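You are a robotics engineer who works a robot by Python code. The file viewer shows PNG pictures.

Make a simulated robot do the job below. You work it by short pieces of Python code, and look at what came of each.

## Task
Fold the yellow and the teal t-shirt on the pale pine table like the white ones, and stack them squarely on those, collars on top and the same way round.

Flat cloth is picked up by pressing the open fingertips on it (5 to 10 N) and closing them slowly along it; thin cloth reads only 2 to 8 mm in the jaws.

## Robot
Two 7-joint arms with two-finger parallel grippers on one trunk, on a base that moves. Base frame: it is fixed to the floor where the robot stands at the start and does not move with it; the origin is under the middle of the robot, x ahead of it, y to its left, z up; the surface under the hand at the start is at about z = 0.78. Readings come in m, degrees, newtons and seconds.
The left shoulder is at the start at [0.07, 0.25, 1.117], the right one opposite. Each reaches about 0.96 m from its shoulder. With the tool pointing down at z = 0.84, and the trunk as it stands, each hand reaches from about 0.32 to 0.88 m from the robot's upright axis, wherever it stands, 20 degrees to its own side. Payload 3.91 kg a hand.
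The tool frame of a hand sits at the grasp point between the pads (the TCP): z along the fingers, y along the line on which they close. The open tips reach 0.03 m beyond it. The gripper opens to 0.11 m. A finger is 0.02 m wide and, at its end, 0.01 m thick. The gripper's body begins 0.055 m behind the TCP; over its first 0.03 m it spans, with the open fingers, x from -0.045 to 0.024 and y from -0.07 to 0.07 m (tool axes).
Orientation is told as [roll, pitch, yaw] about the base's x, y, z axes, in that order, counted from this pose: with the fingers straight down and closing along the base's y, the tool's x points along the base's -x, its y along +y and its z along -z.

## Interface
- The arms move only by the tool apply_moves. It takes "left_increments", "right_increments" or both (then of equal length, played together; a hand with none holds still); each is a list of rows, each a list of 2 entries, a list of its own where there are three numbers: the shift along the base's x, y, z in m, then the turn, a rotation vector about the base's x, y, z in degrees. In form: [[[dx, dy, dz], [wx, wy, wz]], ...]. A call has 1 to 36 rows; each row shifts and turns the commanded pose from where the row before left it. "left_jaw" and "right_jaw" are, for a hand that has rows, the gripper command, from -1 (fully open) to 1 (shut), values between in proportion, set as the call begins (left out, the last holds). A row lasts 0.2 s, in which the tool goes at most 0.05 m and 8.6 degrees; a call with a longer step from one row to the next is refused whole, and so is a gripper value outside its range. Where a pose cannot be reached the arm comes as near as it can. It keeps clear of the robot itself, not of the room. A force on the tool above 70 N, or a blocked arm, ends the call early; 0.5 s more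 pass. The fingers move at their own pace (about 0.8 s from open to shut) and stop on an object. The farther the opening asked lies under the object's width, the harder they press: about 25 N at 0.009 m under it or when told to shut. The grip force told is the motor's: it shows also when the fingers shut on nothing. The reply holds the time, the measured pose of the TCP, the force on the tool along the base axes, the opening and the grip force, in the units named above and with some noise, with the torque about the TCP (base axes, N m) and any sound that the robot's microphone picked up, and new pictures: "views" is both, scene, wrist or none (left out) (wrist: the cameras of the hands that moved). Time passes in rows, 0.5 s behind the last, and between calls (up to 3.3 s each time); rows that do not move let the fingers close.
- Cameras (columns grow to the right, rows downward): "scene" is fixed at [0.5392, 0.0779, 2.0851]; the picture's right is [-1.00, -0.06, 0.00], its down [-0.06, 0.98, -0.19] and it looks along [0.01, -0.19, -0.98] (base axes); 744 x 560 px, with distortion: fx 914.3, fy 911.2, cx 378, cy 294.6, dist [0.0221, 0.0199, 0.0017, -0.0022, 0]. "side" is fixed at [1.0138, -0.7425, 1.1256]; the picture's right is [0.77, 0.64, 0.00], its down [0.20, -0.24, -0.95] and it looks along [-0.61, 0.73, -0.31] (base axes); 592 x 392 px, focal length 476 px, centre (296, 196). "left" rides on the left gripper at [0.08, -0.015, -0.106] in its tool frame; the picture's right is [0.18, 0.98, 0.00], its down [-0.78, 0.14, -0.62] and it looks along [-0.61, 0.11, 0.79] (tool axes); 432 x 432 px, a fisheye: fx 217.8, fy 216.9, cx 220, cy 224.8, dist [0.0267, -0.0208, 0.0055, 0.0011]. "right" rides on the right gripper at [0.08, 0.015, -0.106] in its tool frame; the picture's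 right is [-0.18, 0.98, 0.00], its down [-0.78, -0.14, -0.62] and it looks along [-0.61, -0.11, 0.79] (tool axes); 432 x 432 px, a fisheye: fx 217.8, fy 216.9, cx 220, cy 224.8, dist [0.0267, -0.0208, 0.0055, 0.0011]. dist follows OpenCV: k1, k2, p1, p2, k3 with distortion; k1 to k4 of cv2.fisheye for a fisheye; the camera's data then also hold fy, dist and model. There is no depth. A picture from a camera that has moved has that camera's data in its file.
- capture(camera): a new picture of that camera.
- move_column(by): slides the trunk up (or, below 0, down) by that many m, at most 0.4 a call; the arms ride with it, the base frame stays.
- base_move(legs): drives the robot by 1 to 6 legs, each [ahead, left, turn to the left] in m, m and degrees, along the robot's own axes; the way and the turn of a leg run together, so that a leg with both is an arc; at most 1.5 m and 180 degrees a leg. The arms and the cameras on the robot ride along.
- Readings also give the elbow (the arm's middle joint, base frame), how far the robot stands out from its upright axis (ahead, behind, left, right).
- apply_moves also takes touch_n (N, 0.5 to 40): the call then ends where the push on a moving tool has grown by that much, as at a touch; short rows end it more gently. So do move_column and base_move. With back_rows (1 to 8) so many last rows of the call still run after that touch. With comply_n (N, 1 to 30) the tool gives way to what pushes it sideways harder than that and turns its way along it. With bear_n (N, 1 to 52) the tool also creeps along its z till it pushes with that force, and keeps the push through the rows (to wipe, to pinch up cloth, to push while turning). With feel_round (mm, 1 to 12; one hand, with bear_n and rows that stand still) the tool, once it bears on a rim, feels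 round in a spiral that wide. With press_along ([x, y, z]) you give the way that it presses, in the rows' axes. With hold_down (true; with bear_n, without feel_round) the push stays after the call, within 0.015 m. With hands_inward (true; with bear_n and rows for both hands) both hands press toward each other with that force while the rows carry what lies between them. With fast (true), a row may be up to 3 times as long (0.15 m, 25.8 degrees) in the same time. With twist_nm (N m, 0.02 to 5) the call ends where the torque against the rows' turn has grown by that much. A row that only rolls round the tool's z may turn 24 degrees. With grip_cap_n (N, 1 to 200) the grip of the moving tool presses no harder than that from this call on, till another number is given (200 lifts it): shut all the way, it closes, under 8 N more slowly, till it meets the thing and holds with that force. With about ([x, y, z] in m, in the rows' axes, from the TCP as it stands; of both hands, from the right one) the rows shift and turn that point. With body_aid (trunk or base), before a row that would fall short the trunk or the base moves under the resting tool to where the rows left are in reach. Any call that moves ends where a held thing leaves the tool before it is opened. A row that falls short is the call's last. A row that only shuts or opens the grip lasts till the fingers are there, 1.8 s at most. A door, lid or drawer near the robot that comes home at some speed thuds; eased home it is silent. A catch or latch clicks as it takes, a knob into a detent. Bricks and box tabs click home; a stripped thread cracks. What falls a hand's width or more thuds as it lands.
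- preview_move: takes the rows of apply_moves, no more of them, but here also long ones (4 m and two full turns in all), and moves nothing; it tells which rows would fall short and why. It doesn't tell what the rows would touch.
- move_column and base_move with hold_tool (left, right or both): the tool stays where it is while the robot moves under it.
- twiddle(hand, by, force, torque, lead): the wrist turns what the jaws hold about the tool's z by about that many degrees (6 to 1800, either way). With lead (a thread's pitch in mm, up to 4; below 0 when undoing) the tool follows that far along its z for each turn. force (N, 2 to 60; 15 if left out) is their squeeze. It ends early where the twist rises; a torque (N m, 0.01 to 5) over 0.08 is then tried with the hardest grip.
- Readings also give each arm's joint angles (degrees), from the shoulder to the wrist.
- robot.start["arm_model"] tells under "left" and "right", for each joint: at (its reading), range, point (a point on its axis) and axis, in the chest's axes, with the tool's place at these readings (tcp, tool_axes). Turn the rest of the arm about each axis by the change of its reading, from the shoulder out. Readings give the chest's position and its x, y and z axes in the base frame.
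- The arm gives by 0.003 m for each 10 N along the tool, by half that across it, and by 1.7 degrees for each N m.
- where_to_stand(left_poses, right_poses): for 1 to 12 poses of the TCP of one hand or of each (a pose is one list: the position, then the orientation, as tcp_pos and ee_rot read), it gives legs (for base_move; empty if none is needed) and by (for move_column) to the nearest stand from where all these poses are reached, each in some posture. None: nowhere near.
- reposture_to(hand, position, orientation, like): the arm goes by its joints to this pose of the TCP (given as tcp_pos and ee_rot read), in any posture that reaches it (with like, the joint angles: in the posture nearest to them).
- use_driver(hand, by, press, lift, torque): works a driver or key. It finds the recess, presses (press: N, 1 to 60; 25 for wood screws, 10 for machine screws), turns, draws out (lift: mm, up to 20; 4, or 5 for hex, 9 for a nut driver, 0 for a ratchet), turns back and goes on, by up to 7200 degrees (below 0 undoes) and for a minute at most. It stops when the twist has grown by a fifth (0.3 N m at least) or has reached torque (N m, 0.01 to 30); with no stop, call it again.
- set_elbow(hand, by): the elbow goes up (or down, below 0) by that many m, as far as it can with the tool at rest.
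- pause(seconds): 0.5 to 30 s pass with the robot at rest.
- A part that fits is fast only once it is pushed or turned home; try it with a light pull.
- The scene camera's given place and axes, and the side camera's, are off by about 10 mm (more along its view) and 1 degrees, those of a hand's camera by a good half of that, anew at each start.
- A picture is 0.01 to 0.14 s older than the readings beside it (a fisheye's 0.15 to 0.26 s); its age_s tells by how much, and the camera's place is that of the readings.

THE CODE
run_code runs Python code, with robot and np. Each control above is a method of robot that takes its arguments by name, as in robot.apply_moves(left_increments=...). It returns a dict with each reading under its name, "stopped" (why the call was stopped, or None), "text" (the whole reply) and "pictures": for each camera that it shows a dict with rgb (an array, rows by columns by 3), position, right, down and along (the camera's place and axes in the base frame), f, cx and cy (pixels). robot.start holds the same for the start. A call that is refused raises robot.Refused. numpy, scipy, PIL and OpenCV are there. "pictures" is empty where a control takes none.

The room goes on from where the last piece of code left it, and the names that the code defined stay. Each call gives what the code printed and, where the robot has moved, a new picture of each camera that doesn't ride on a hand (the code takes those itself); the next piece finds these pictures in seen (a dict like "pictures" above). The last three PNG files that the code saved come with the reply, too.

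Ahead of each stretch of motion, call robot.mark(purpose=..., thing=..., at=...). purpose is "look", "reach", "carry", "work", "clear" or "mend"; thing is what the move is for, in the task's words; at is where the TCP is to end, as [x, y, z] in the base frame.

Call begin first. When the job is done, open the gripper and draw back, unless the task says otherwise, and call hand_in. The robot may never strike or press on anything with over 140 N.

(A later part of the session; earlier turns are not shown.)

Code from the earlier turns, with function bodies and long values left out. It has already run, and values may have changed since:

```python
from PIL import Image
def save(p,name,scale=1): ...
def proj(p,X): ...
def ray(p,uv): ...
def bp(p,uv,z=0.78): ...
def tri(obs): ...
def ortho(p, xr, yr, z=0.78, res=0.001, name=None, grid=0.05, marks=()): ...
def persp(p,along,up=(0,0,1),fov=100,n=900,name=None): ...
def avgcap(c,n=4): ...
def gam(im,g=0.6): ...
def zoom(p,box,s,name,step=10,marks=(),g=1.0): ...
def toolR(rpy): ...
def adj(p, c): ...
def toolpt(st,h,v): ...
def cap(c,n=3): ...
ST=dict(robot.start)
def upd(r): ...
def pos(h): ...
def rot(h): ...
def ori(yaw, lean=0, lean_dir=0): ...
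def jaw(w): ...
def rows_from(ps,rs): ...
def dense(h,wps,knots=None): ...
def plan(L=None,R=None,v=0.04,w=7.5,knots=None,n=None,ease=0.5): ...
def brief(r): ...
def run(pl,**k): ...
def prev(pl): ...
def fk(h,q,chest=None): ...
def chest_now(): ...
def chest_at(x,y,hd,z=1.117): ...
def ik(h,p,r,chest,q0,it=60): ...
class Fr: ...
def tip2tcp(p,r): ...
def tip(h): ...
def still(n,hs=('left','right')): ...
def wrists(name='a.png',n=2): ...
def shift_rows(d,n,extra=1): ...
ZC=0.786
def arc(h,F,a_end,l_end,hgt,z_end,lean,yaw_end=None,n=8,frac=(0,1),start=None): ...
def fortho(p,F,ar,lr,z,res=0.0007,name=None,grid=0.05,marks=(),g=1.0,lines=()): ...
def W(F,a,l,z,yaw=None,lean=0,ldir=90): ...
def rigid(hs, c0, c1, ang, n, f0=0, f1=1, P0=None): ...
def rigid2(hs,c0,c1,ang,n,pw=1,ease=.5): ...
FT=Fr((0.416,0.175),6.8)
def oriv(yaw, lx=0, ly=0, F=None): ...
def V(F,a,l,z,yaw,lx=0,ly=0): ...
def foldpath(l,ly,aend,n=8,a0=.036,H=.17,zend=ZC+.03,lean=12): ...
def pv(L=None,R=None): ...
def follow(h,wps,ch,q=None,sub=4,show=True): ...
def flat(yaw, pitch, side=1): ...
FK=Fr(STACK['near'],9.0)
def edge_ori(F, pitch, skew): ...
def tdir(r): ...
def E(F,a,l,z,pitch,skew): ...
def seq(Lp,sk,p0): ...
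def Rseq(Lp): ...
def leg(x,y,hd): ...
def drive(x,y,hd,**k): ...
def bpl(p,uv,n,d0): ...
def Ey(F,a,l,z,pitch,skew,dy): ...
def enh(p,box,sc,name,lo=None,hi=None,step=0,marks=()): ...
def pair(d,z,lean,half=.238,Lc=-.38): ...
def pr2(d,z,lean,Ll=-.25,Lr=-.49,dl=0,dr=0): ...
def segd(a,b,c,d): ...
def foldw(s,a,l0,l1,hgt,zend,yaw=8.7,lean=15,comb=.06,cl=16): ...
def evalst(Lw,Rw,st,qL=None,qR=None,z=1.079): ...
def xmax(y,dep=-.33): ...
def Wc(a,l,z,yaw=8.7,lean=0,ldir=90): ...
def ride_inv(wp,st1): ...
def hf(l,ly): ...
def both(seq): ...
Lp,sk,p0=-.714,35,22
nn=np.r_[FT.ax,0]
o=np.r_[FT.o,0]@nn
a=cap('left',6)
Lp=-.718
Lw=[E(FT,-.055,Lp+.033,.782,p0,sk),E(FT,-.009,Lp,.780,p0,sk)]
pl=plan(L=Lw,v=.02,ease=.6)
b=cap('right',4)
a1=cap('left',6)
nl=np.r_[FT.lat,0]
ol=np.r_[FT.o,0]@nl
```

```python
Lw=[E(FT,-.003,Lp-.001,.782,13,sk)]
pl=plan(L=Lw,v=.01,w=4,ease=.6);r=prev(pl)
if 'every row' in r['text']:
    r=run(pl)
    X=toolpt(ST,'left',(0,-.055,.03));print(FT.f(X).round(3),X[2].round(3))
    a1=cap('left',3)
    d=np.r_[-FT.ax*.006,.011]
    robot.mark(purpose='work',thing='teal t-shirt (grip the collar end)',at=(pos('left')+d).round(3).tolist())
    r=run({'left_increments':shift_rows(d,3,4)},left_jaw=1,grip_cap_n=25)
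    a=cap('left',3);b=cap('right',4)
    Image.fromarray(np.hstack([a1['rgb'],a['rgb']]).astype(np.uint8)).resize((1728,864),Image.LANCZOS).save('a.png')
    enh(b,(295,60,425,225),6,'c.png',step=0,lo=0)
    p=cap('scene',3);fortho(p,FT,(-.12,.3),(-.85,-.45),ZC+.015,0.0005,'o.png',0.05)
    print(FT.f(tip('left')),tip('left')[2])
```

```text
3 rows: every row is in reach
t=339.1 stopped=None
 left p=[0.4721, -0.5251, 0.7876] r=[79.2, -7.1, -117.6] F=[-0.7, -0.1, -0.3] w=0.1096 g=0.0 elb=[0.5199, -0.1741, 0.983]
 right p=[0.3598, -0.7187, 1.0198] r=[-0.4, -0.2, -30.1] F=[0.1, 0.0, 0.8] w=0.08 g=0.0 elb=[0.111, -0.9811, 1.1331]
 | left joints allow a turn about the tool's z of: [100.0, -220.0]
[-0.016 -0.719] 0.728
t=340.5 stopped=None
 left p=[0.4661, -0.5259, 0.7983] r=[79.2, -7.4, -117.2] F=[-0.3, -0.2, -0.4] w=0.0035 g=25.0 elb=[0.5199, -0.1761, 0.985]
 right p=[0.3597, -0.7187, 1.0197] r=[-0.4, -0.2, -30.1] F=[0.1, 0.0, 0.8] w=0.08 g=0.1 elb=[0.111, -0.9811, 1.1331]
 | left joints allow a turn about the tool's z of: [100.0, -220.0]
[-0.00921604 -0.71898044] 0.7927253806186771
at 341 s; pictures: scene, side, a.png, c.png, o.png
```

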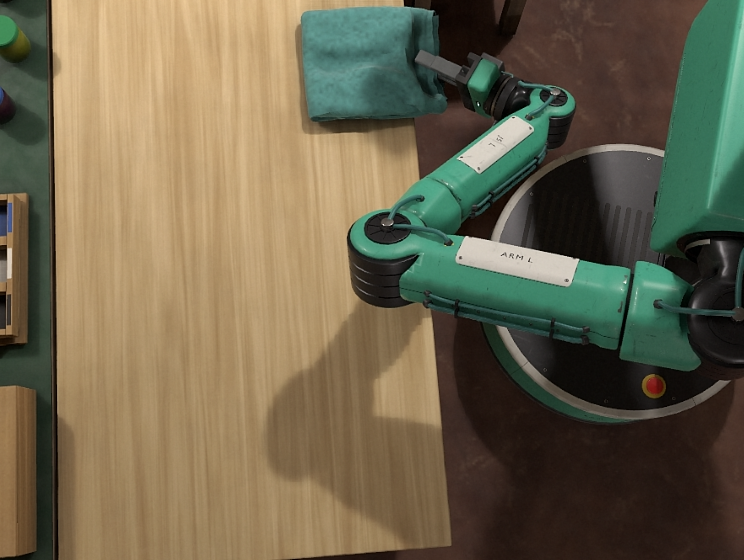

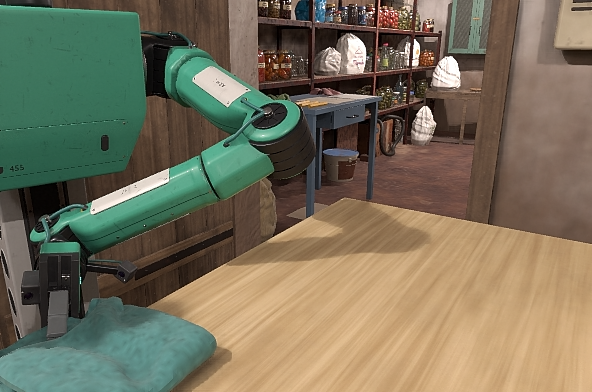

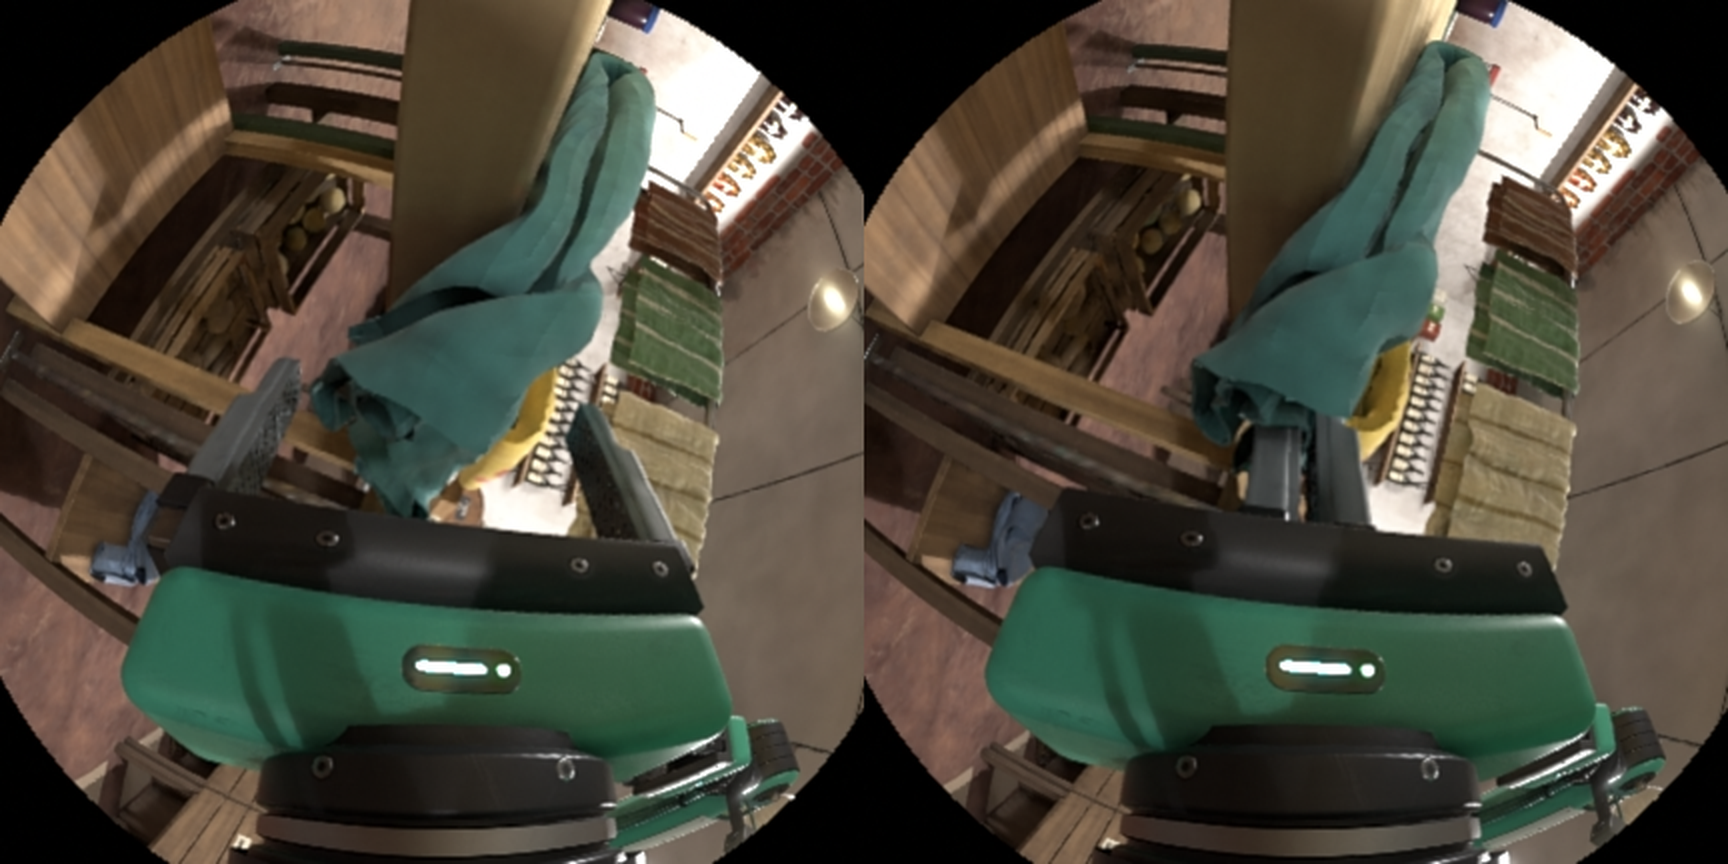

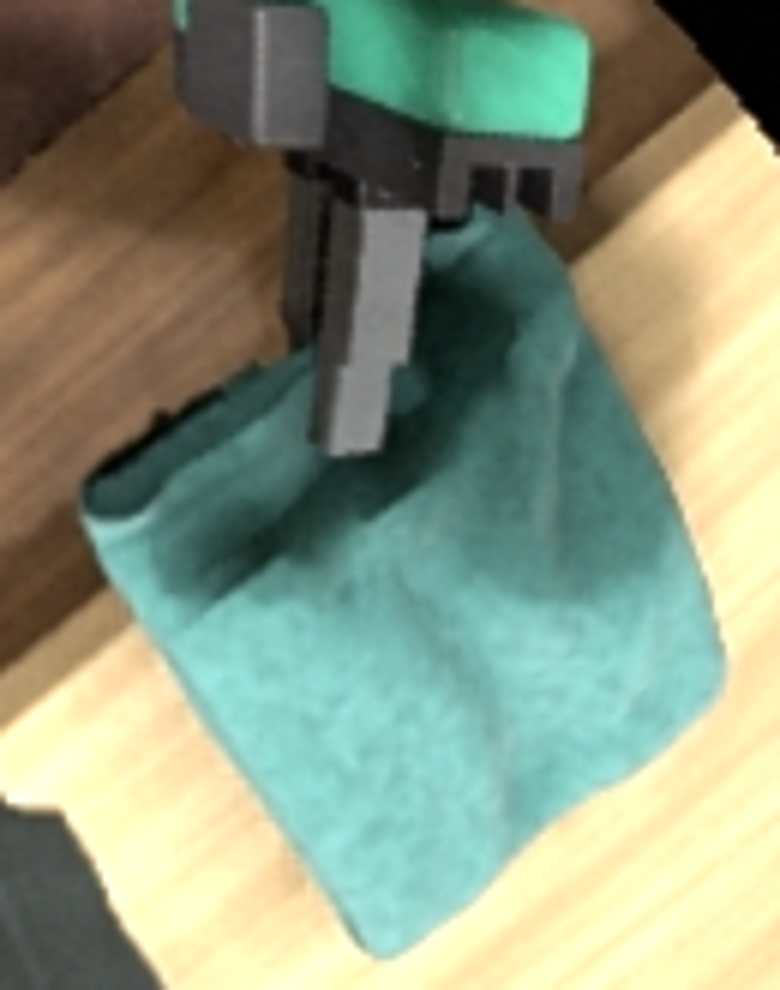

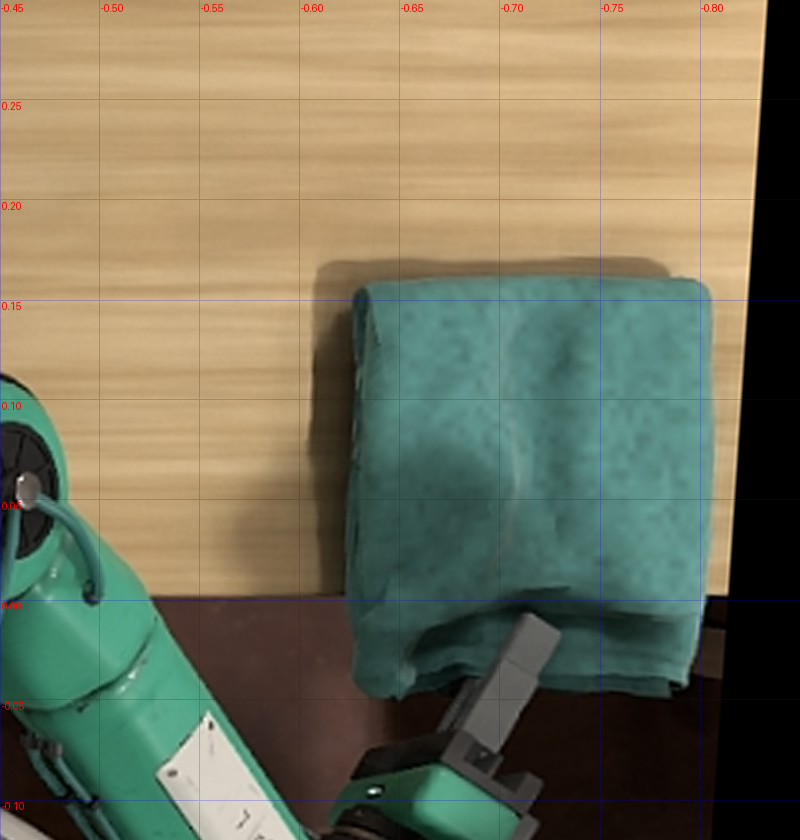

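```python
Lw=[E(FT,.0,Lp,.83,30,sk),E(FT,.04,Lp,.89,56,sk)]
Lw2=[E(FT,.095,Lp,.96,80,sk),E(FT,.11,Lp-.02,1.06,90,sk)]
pl=plan(L=Lw,v=.03,w=7,ease=.5);prev(pl)
robot.mark(purpose='carry',thing='teal t-shirt',at=Lw2[-1][0].round(3).tolist())
r=run(pl)
a,b=wrists('a.png',3)
enh(b,(295,60,432,245),5,'c.png',step=0,lo=0)
```

```text
8 rows: every row is in reach
t=342.7 stopped=None
 left p=[0.5255, -0.5179, 0.9109] r=[39.5, -28.8, -104.5] F=[-0.2, 0.1, -0.1] w=0.0031 g=25.2 elb=[0.537, -0.0651, 1.0541]
 right p=[0.3597, -0.7188, 1.0197] r=[-0.4, -0.2, -30.1] F=[-0.1, 0.5, 0.5] w=0.08 g=0.1 elb=[0.1111, -0.9812, 1.132]
 | left joints allow a turn about the tool's z of: [210.0, -210.0]
at 346 s; pictures: scene, side, a.png, c.png
```

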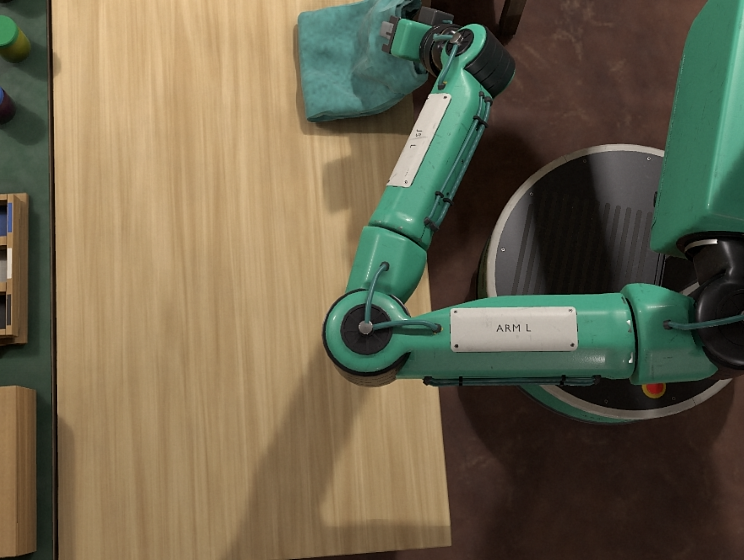

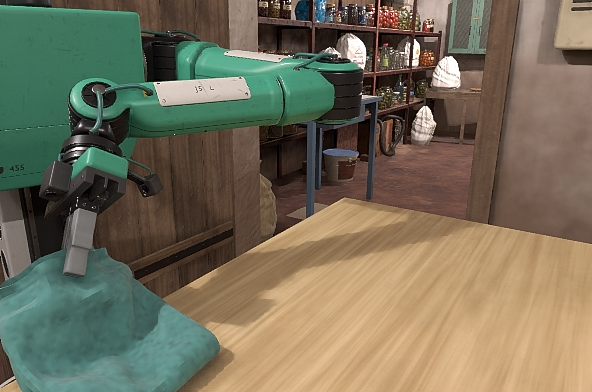

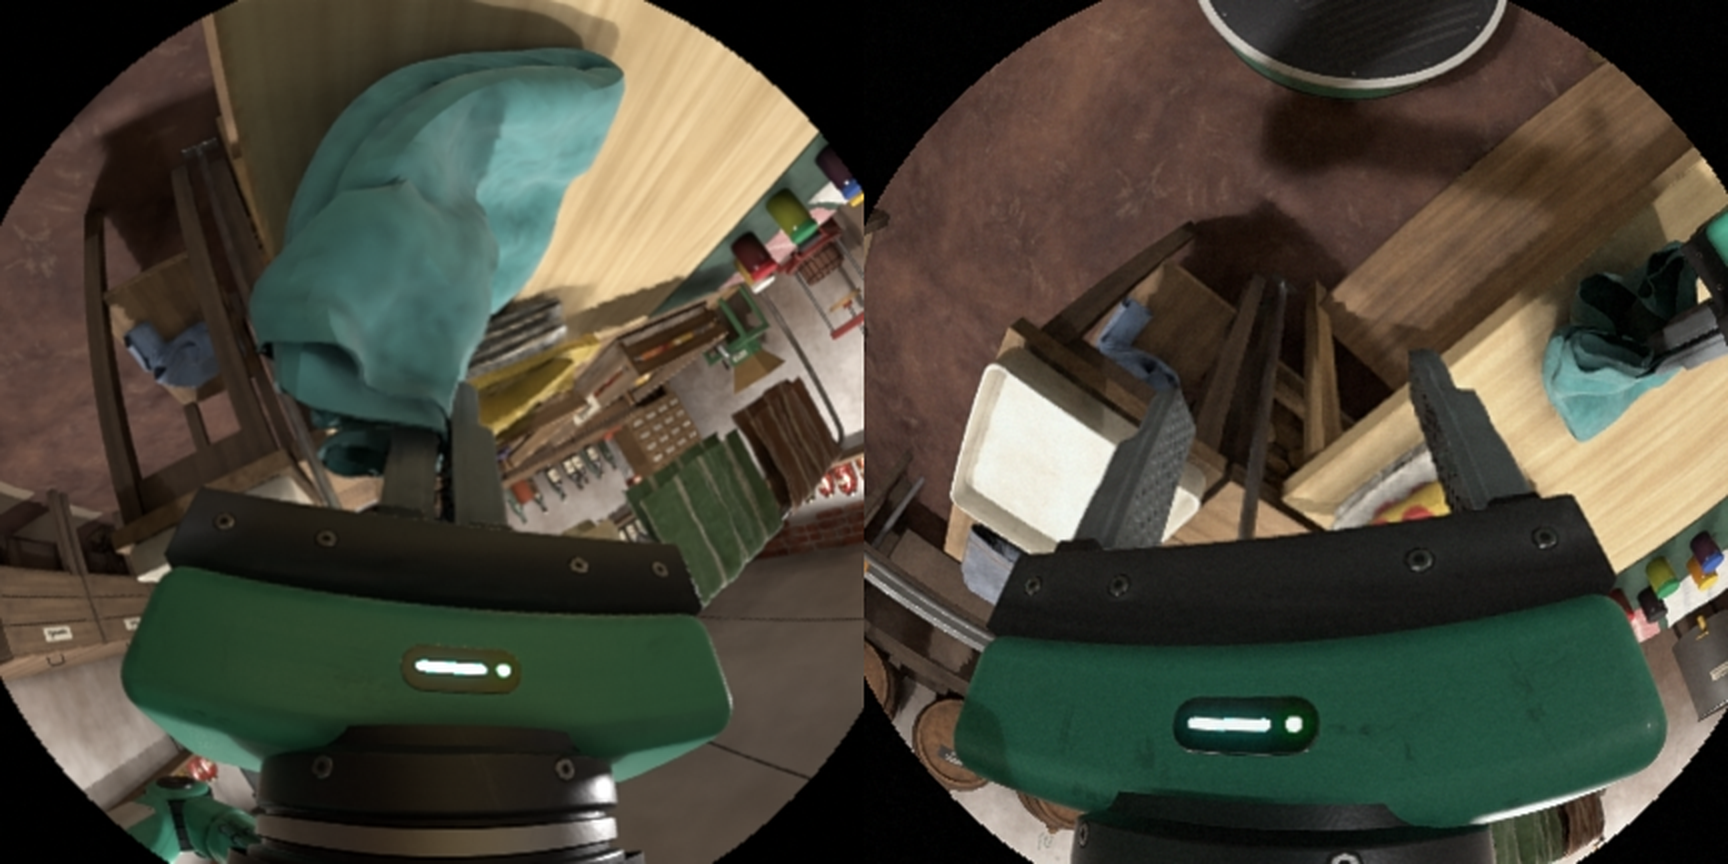

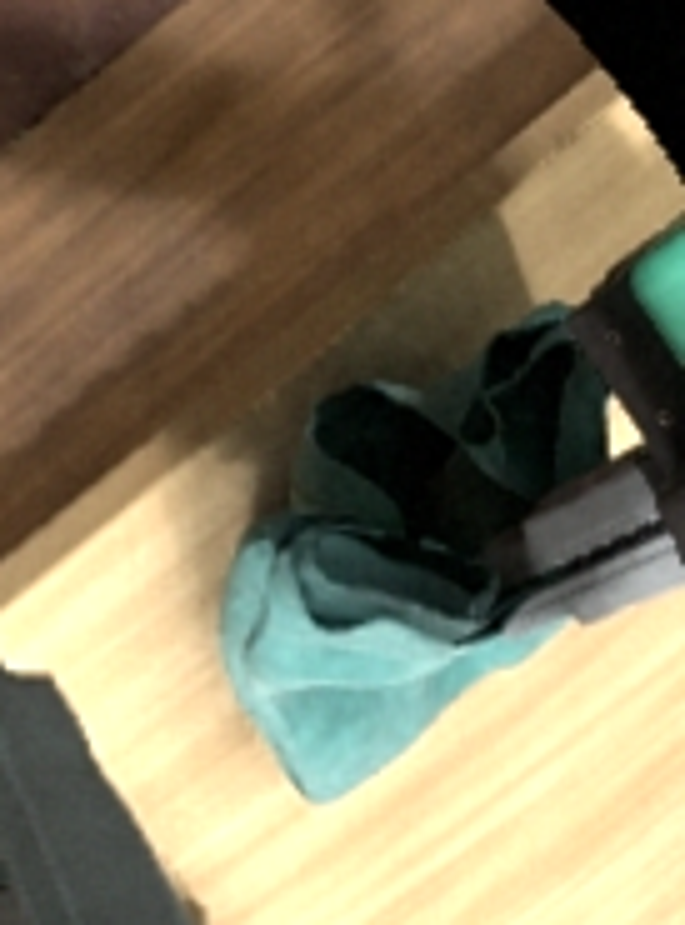

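```python
pl=plan(L=Lw2,v=.03,w=7,ease=.5);prev(pl)
r=run(pl)
a,b=wrists('a.png',3)
s=cap('side',4);enh(s,(0,60,300,392),3,'s.png',step=0,lo=0)
```

```text
9 rows: every row is in reach
t=351.8 stopped=None
 left p=[0.6107, -0.5275, 1.0844] r=[0.3, -35.1, -83.7] F=[-0.2, -0.4, -0.4] w=0.0031 g=24.9 elb=[0.5358, -0.0689, 1.1279]
 right p=[0.3598, -0.7187, 1.0196] r=[-0.4, -0.2, -30.1] F=[-0.2, 0.5, 0.5] w=0.08 g=0.1 elb=[0.1111, -0.9812, 1.132]
 | left joints allow a turn about the tool's z of: [170.0, -170.0]
at 355 s; pictures: scene, side, a.png, s.png
```

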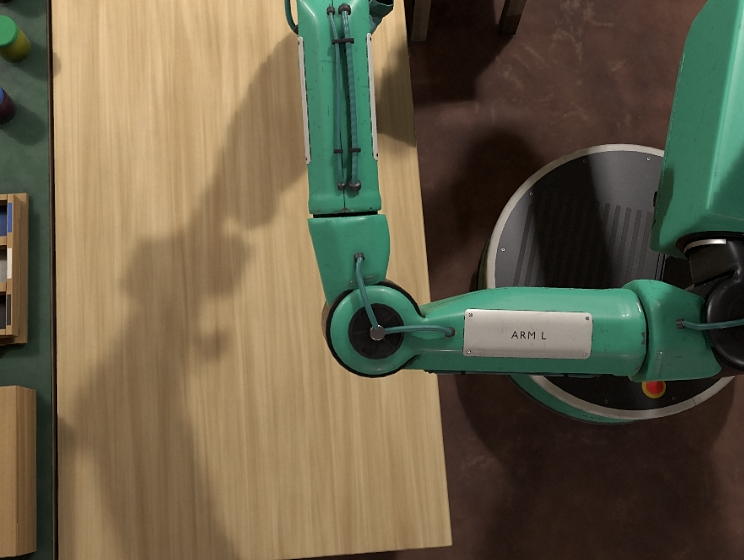

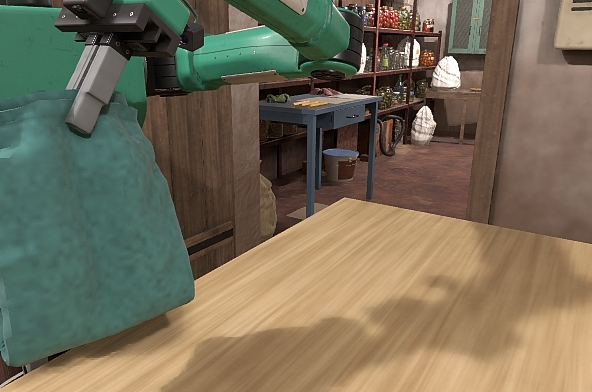

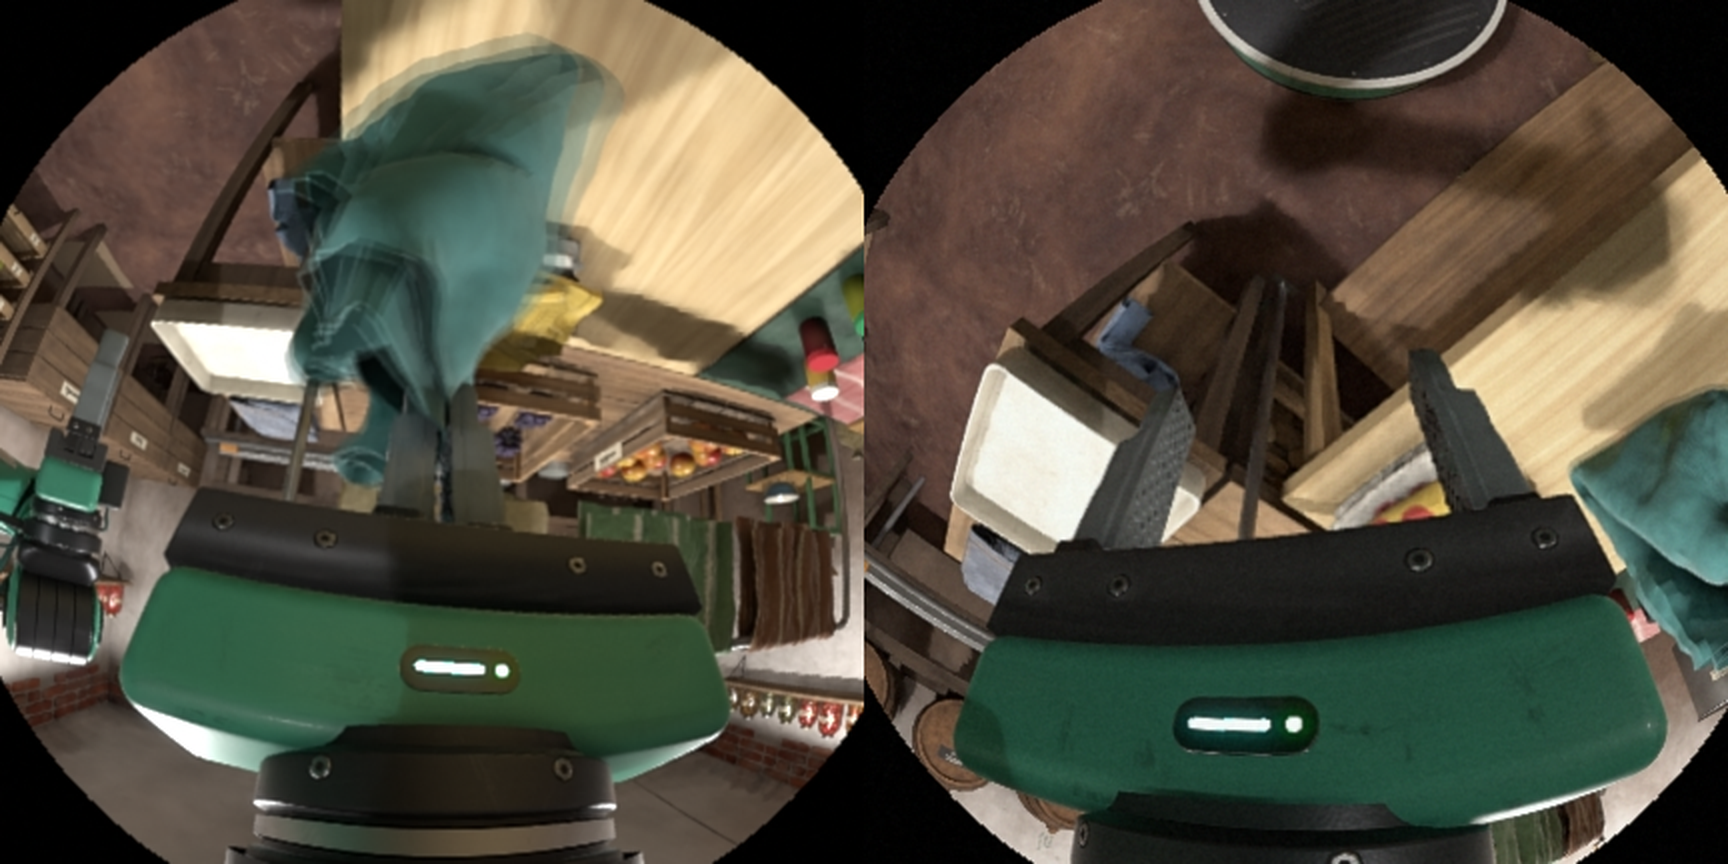

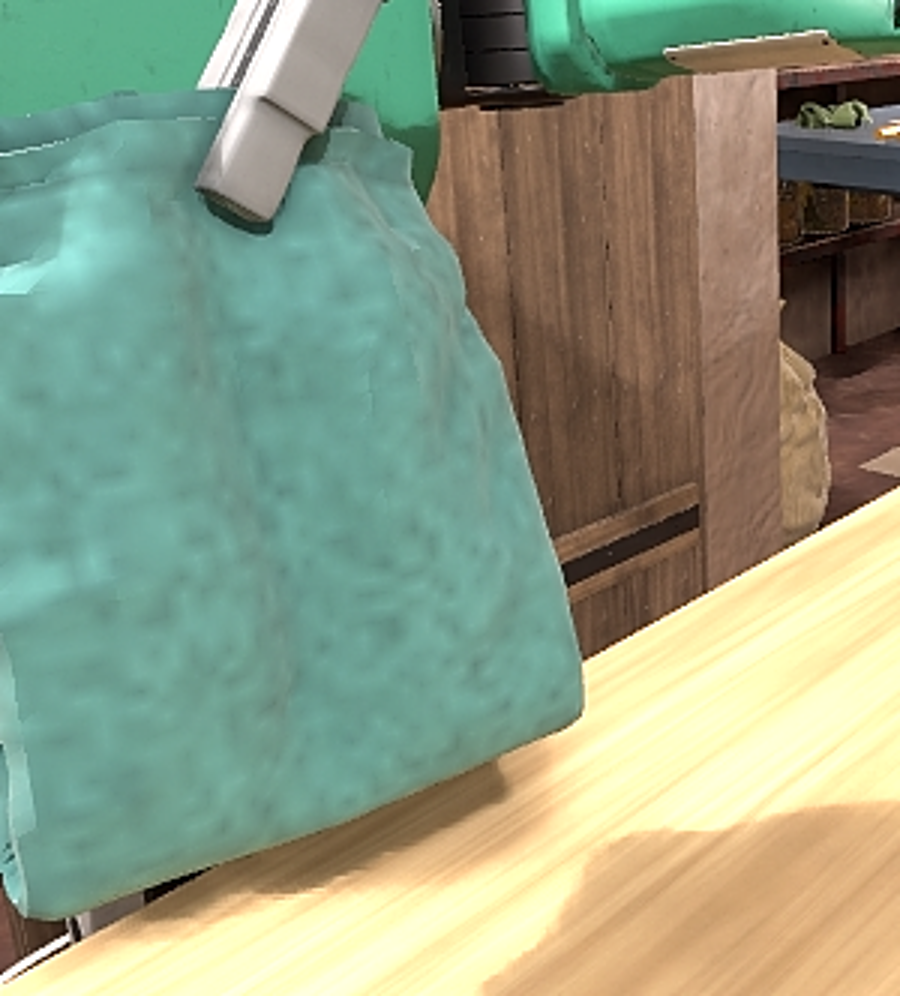

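```python
a,b=wrists('a.png',4)
enh(a,(110,0,330,260),4,'c.png',step=0,lo=0)
sd=cap('side',3);print('tip',FT.f(tip('left')),tip('left')[2])
Image.fromarray(np.asarray(sd['rgb']).astype(np.uint8)).resize((1184,784),Image.LANCZOS).save('s.png')
for uv in [(194,298),(120,331),(10,364)]:
    X=bpl(sd,uv,nn,o+.115);print(uv,FT.f(X).round(3),X[2].round(3))
```

```text
tip [ 0.11015814 -0.73786216] 1.059855844927066
(194, 298) [ 0.115 -0.621] 0.839
(120, 331) [ 0.115 -0.724] 0.851
(10, 364) [ 0.115 -0.827] 0.878
at 355 s; pictures: a.png, c.png, s.png
```

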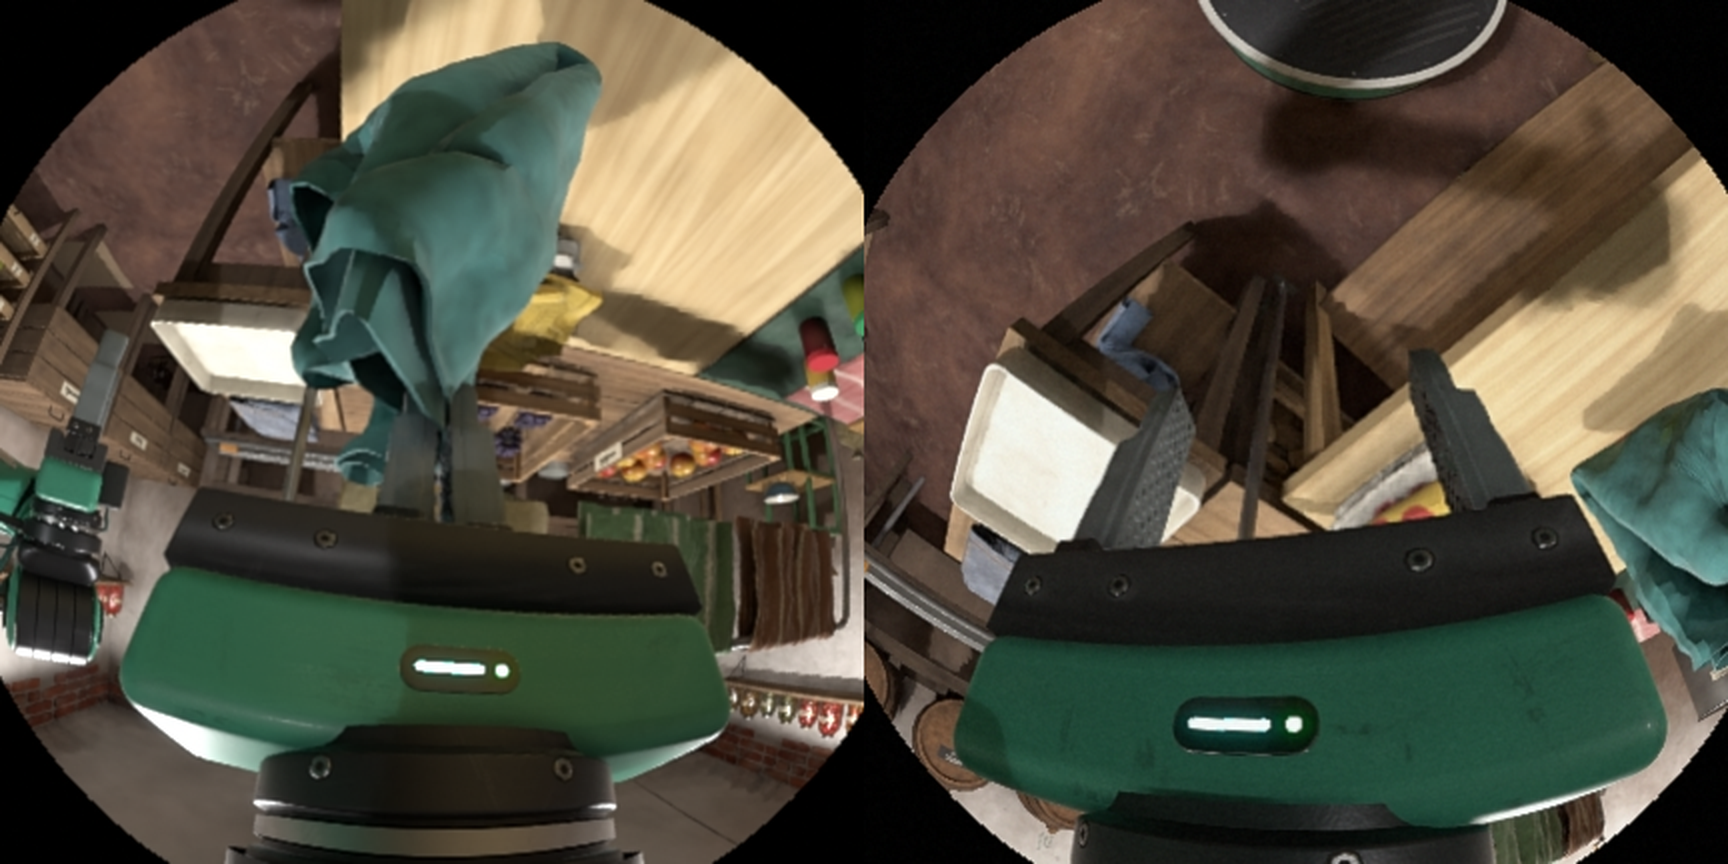

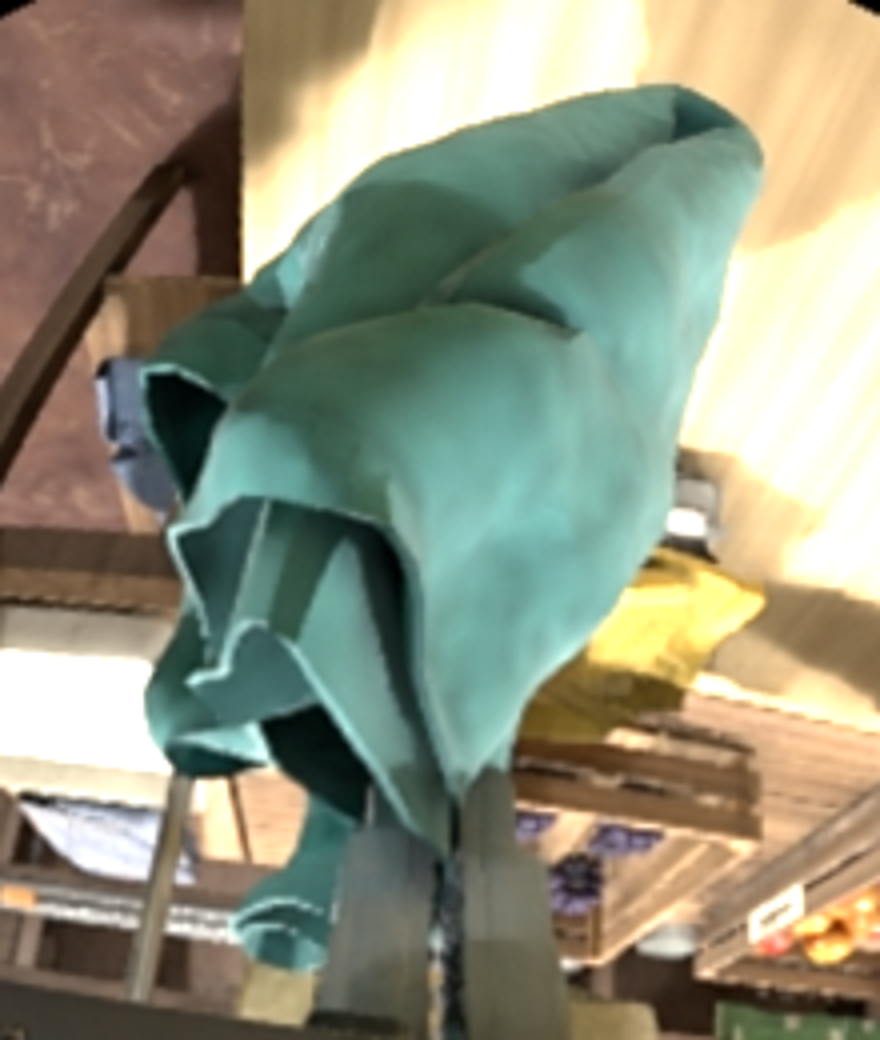

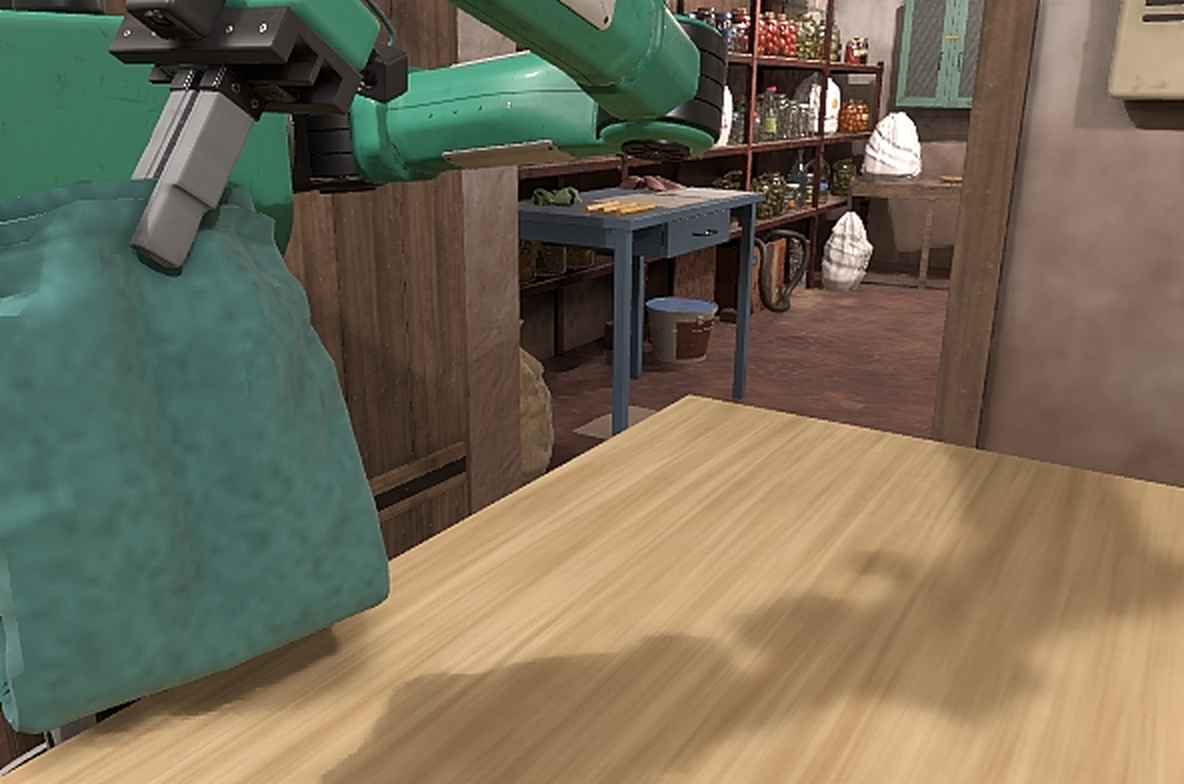

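```python
for u in [(292,27),(298,36),(281,22)]:
    X,e=tri([(a,u),(sd,(193,299))]);print(u,FT.f(X).round(3),X[2].round(3),np.round(e,1))
b=cap('right',6);enh(b,(340,180,432,350),6,'c.png',step=10,lo=0)
p=cap('scene',3);fortho(p,FT,(-.12,.3),(-.85,-.45),ZC+.1,0.0005,'o.png',0.05)
```

```text
(292, 27) [ 0.158 -0.664] 0.872 [0.5 0.6]
(298, 36) [ 0.166 -0.671] 0.878 [0.9 1.1]
(281, 22) [ 0.149 -0.66 ] 0.867 [3.  3.3]
at 355 s; pictures: c.png, o.png
```

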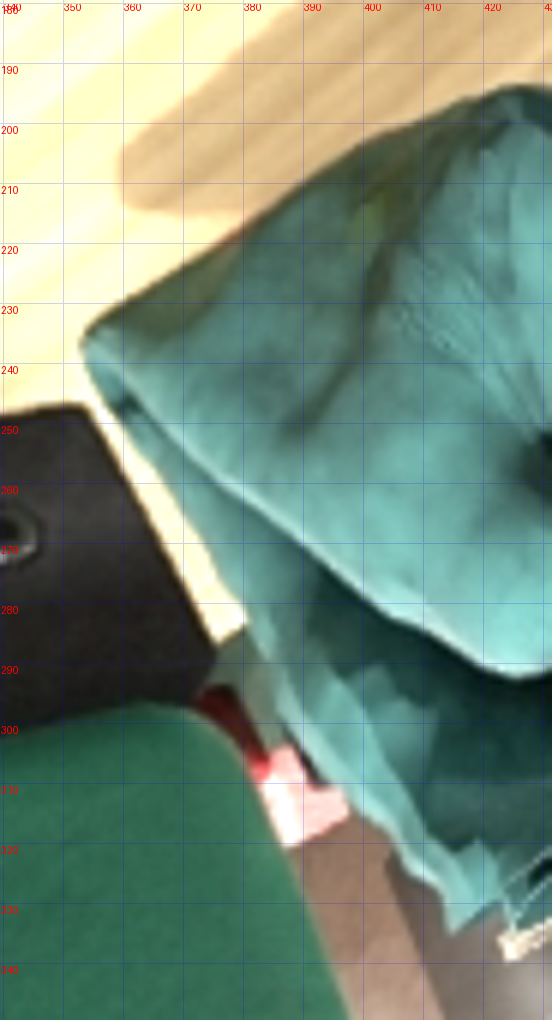

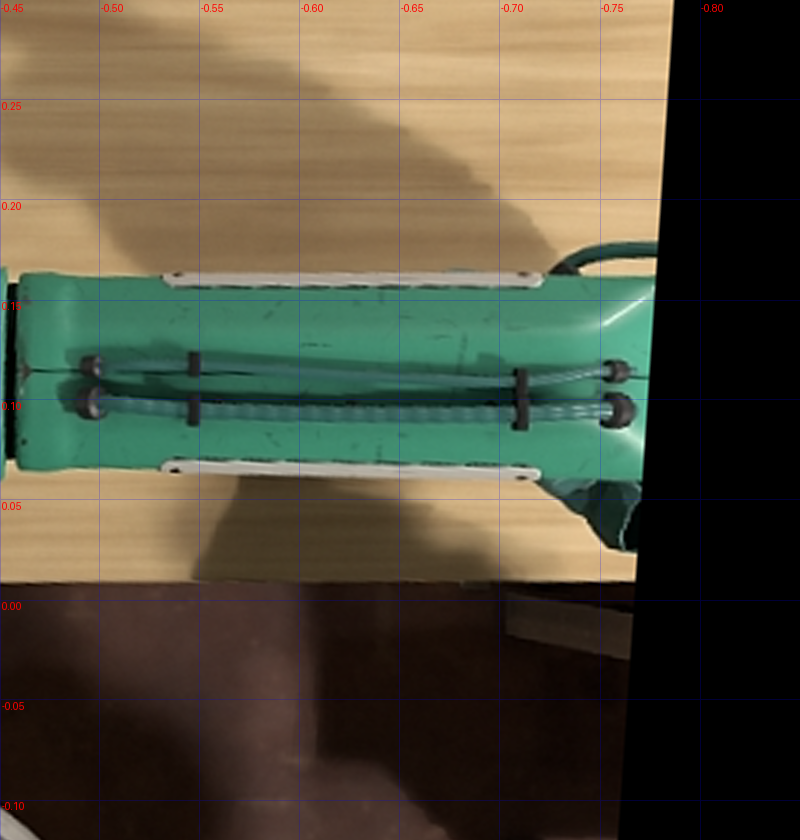

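```python
st3=(.15,-.38,-28)
Lg=ride_inv(Ey(FK,.0,.035,1.09,90,sk,0),st3);Rg=ride_inv((np.array([.375,-.815,1.03]),ori(0,32,185)),st3)
print(Lg[0],Rg[0])
pl=plan(L=[Lg],R=[Rg],v=.02,w=5,ease=.9);r=prev(pl)
if 'every row' in r['text']:
    robot.mark(purpose='carry',thing='teal t-shirt',at=Ey(FK,.0,.035,1.09,90,sk,0)[0].round(3).tolist())
    r=run(pl)
    a,b=wrists('a.png',1)
```

```text
[ 0.53437901 -0.55135113  1.11457456] [ 0.37270657 -0.67369484  1.03      ]
18 rows: every row is in reach
t=358.8 stopped=None
 left p=[0.5342, -0.5516, 1.1146] r=[-0.1, -34.7, -63.1] F=[-0.3, -0.1, -0.5] w=0.0031 g=25.2 elb=[0.5269, -0.0961, 1.1799]
 right p=[0.3726, -0.6741, 1.0298] r=[3.5, -32.0, 16.4] F=[-0.4, 0.2, 0.5] w=0.08 g=0.0 elb=[0.047, -0.988, 1.103]
 | left joints allow a turn about the tool's z of: [210.0, -130.0] / right joints allow a turn about the tool's z of: [310.0, -20.0]
at 360 s; pictures: scene, side, a.png
```

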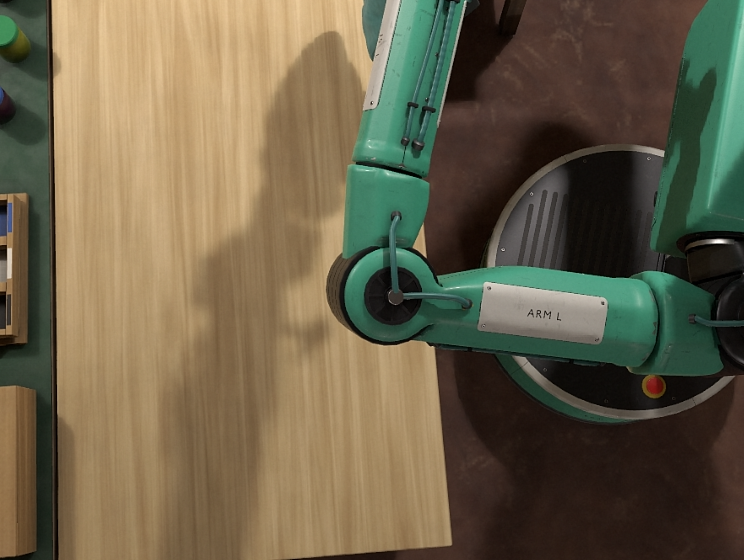

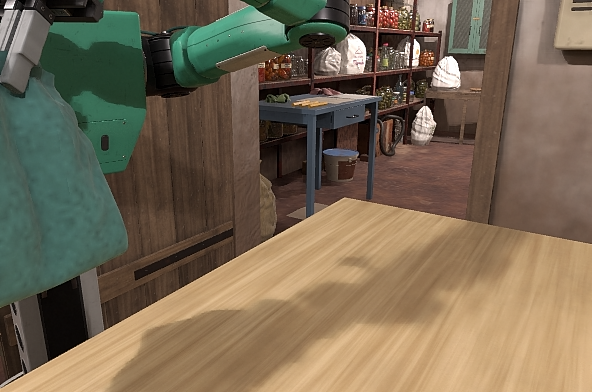

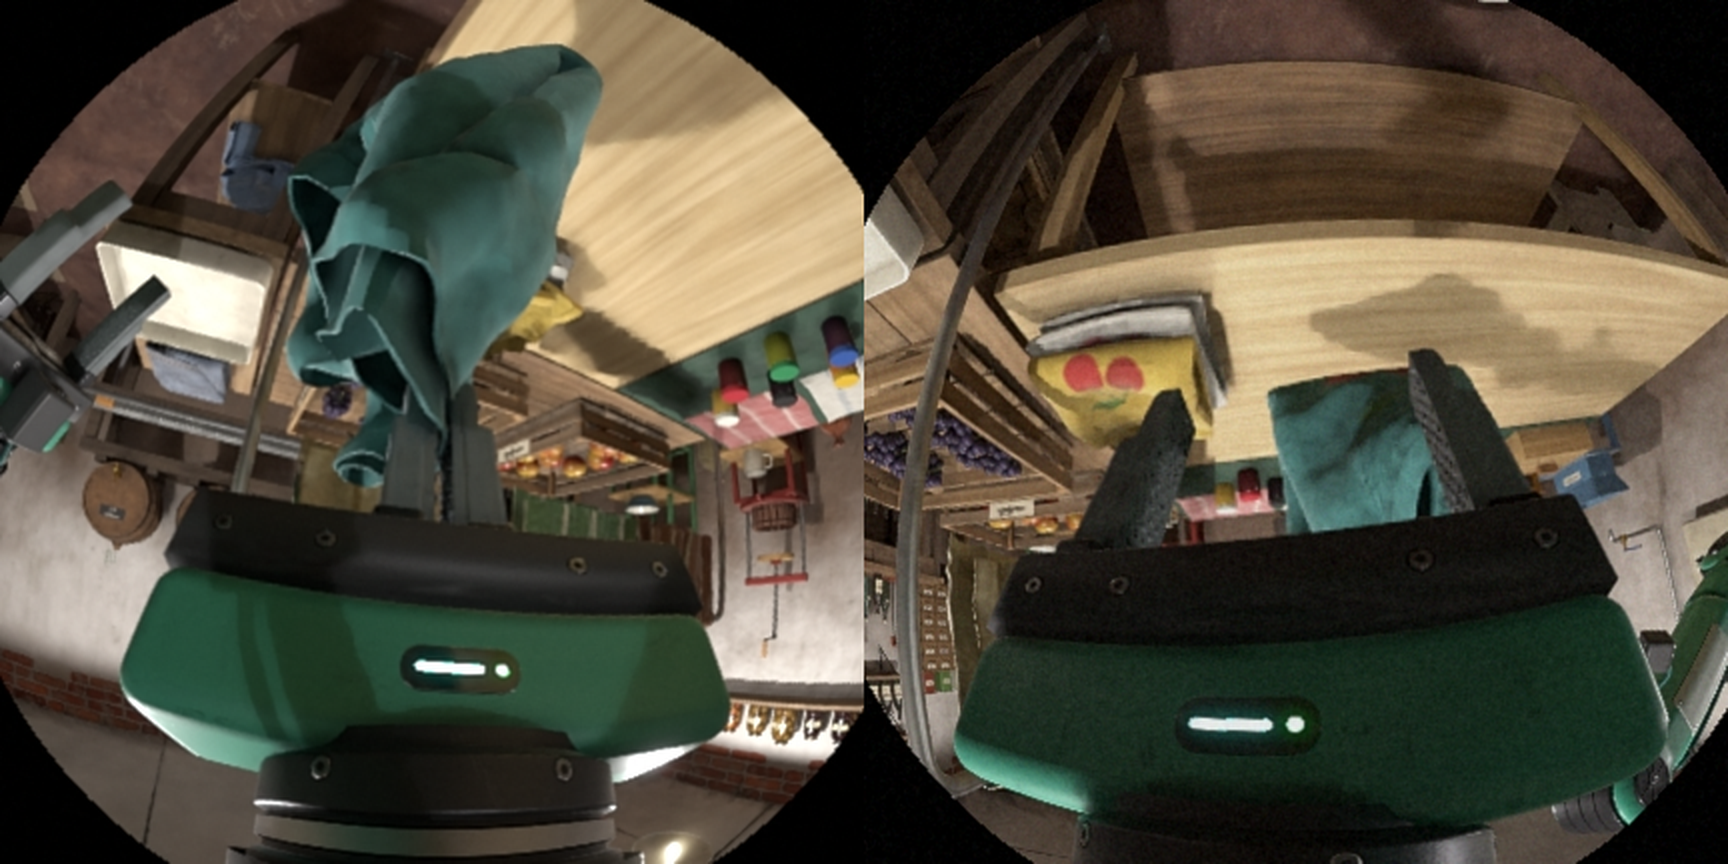

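```python
r=drive(*st3)
print(FK.f(tip('left')),tip('left'))
a,b=wrists('a.png',1)
```

```text
t=361.3 stopped=None
 left p=[0.567, -0.746, 1.1138] r=[-0.2, -34.7, -80.6] F=[-0.8, 0.1, -0.2] w=0.0031 g=25.0 elb=[0.6979, -0.3092, 1.1801]
 right p=[0.3761, -0.8136, 1.0294] r=[3.4, -32.0, -1.0] F=[0.0, 0.4, 0.4] w=0.08 g=0.1 elb=[-0.0301, -1.0129, 1.1031]
[0.1509, -0.3801, -27.6] [0.1532, -0.3841, 1.0796]
[0.00097609 0.03693599] [ 0.56968601 -0.76286606  1.08913583]
at 363 s; pictures: scene, side, a.png
```

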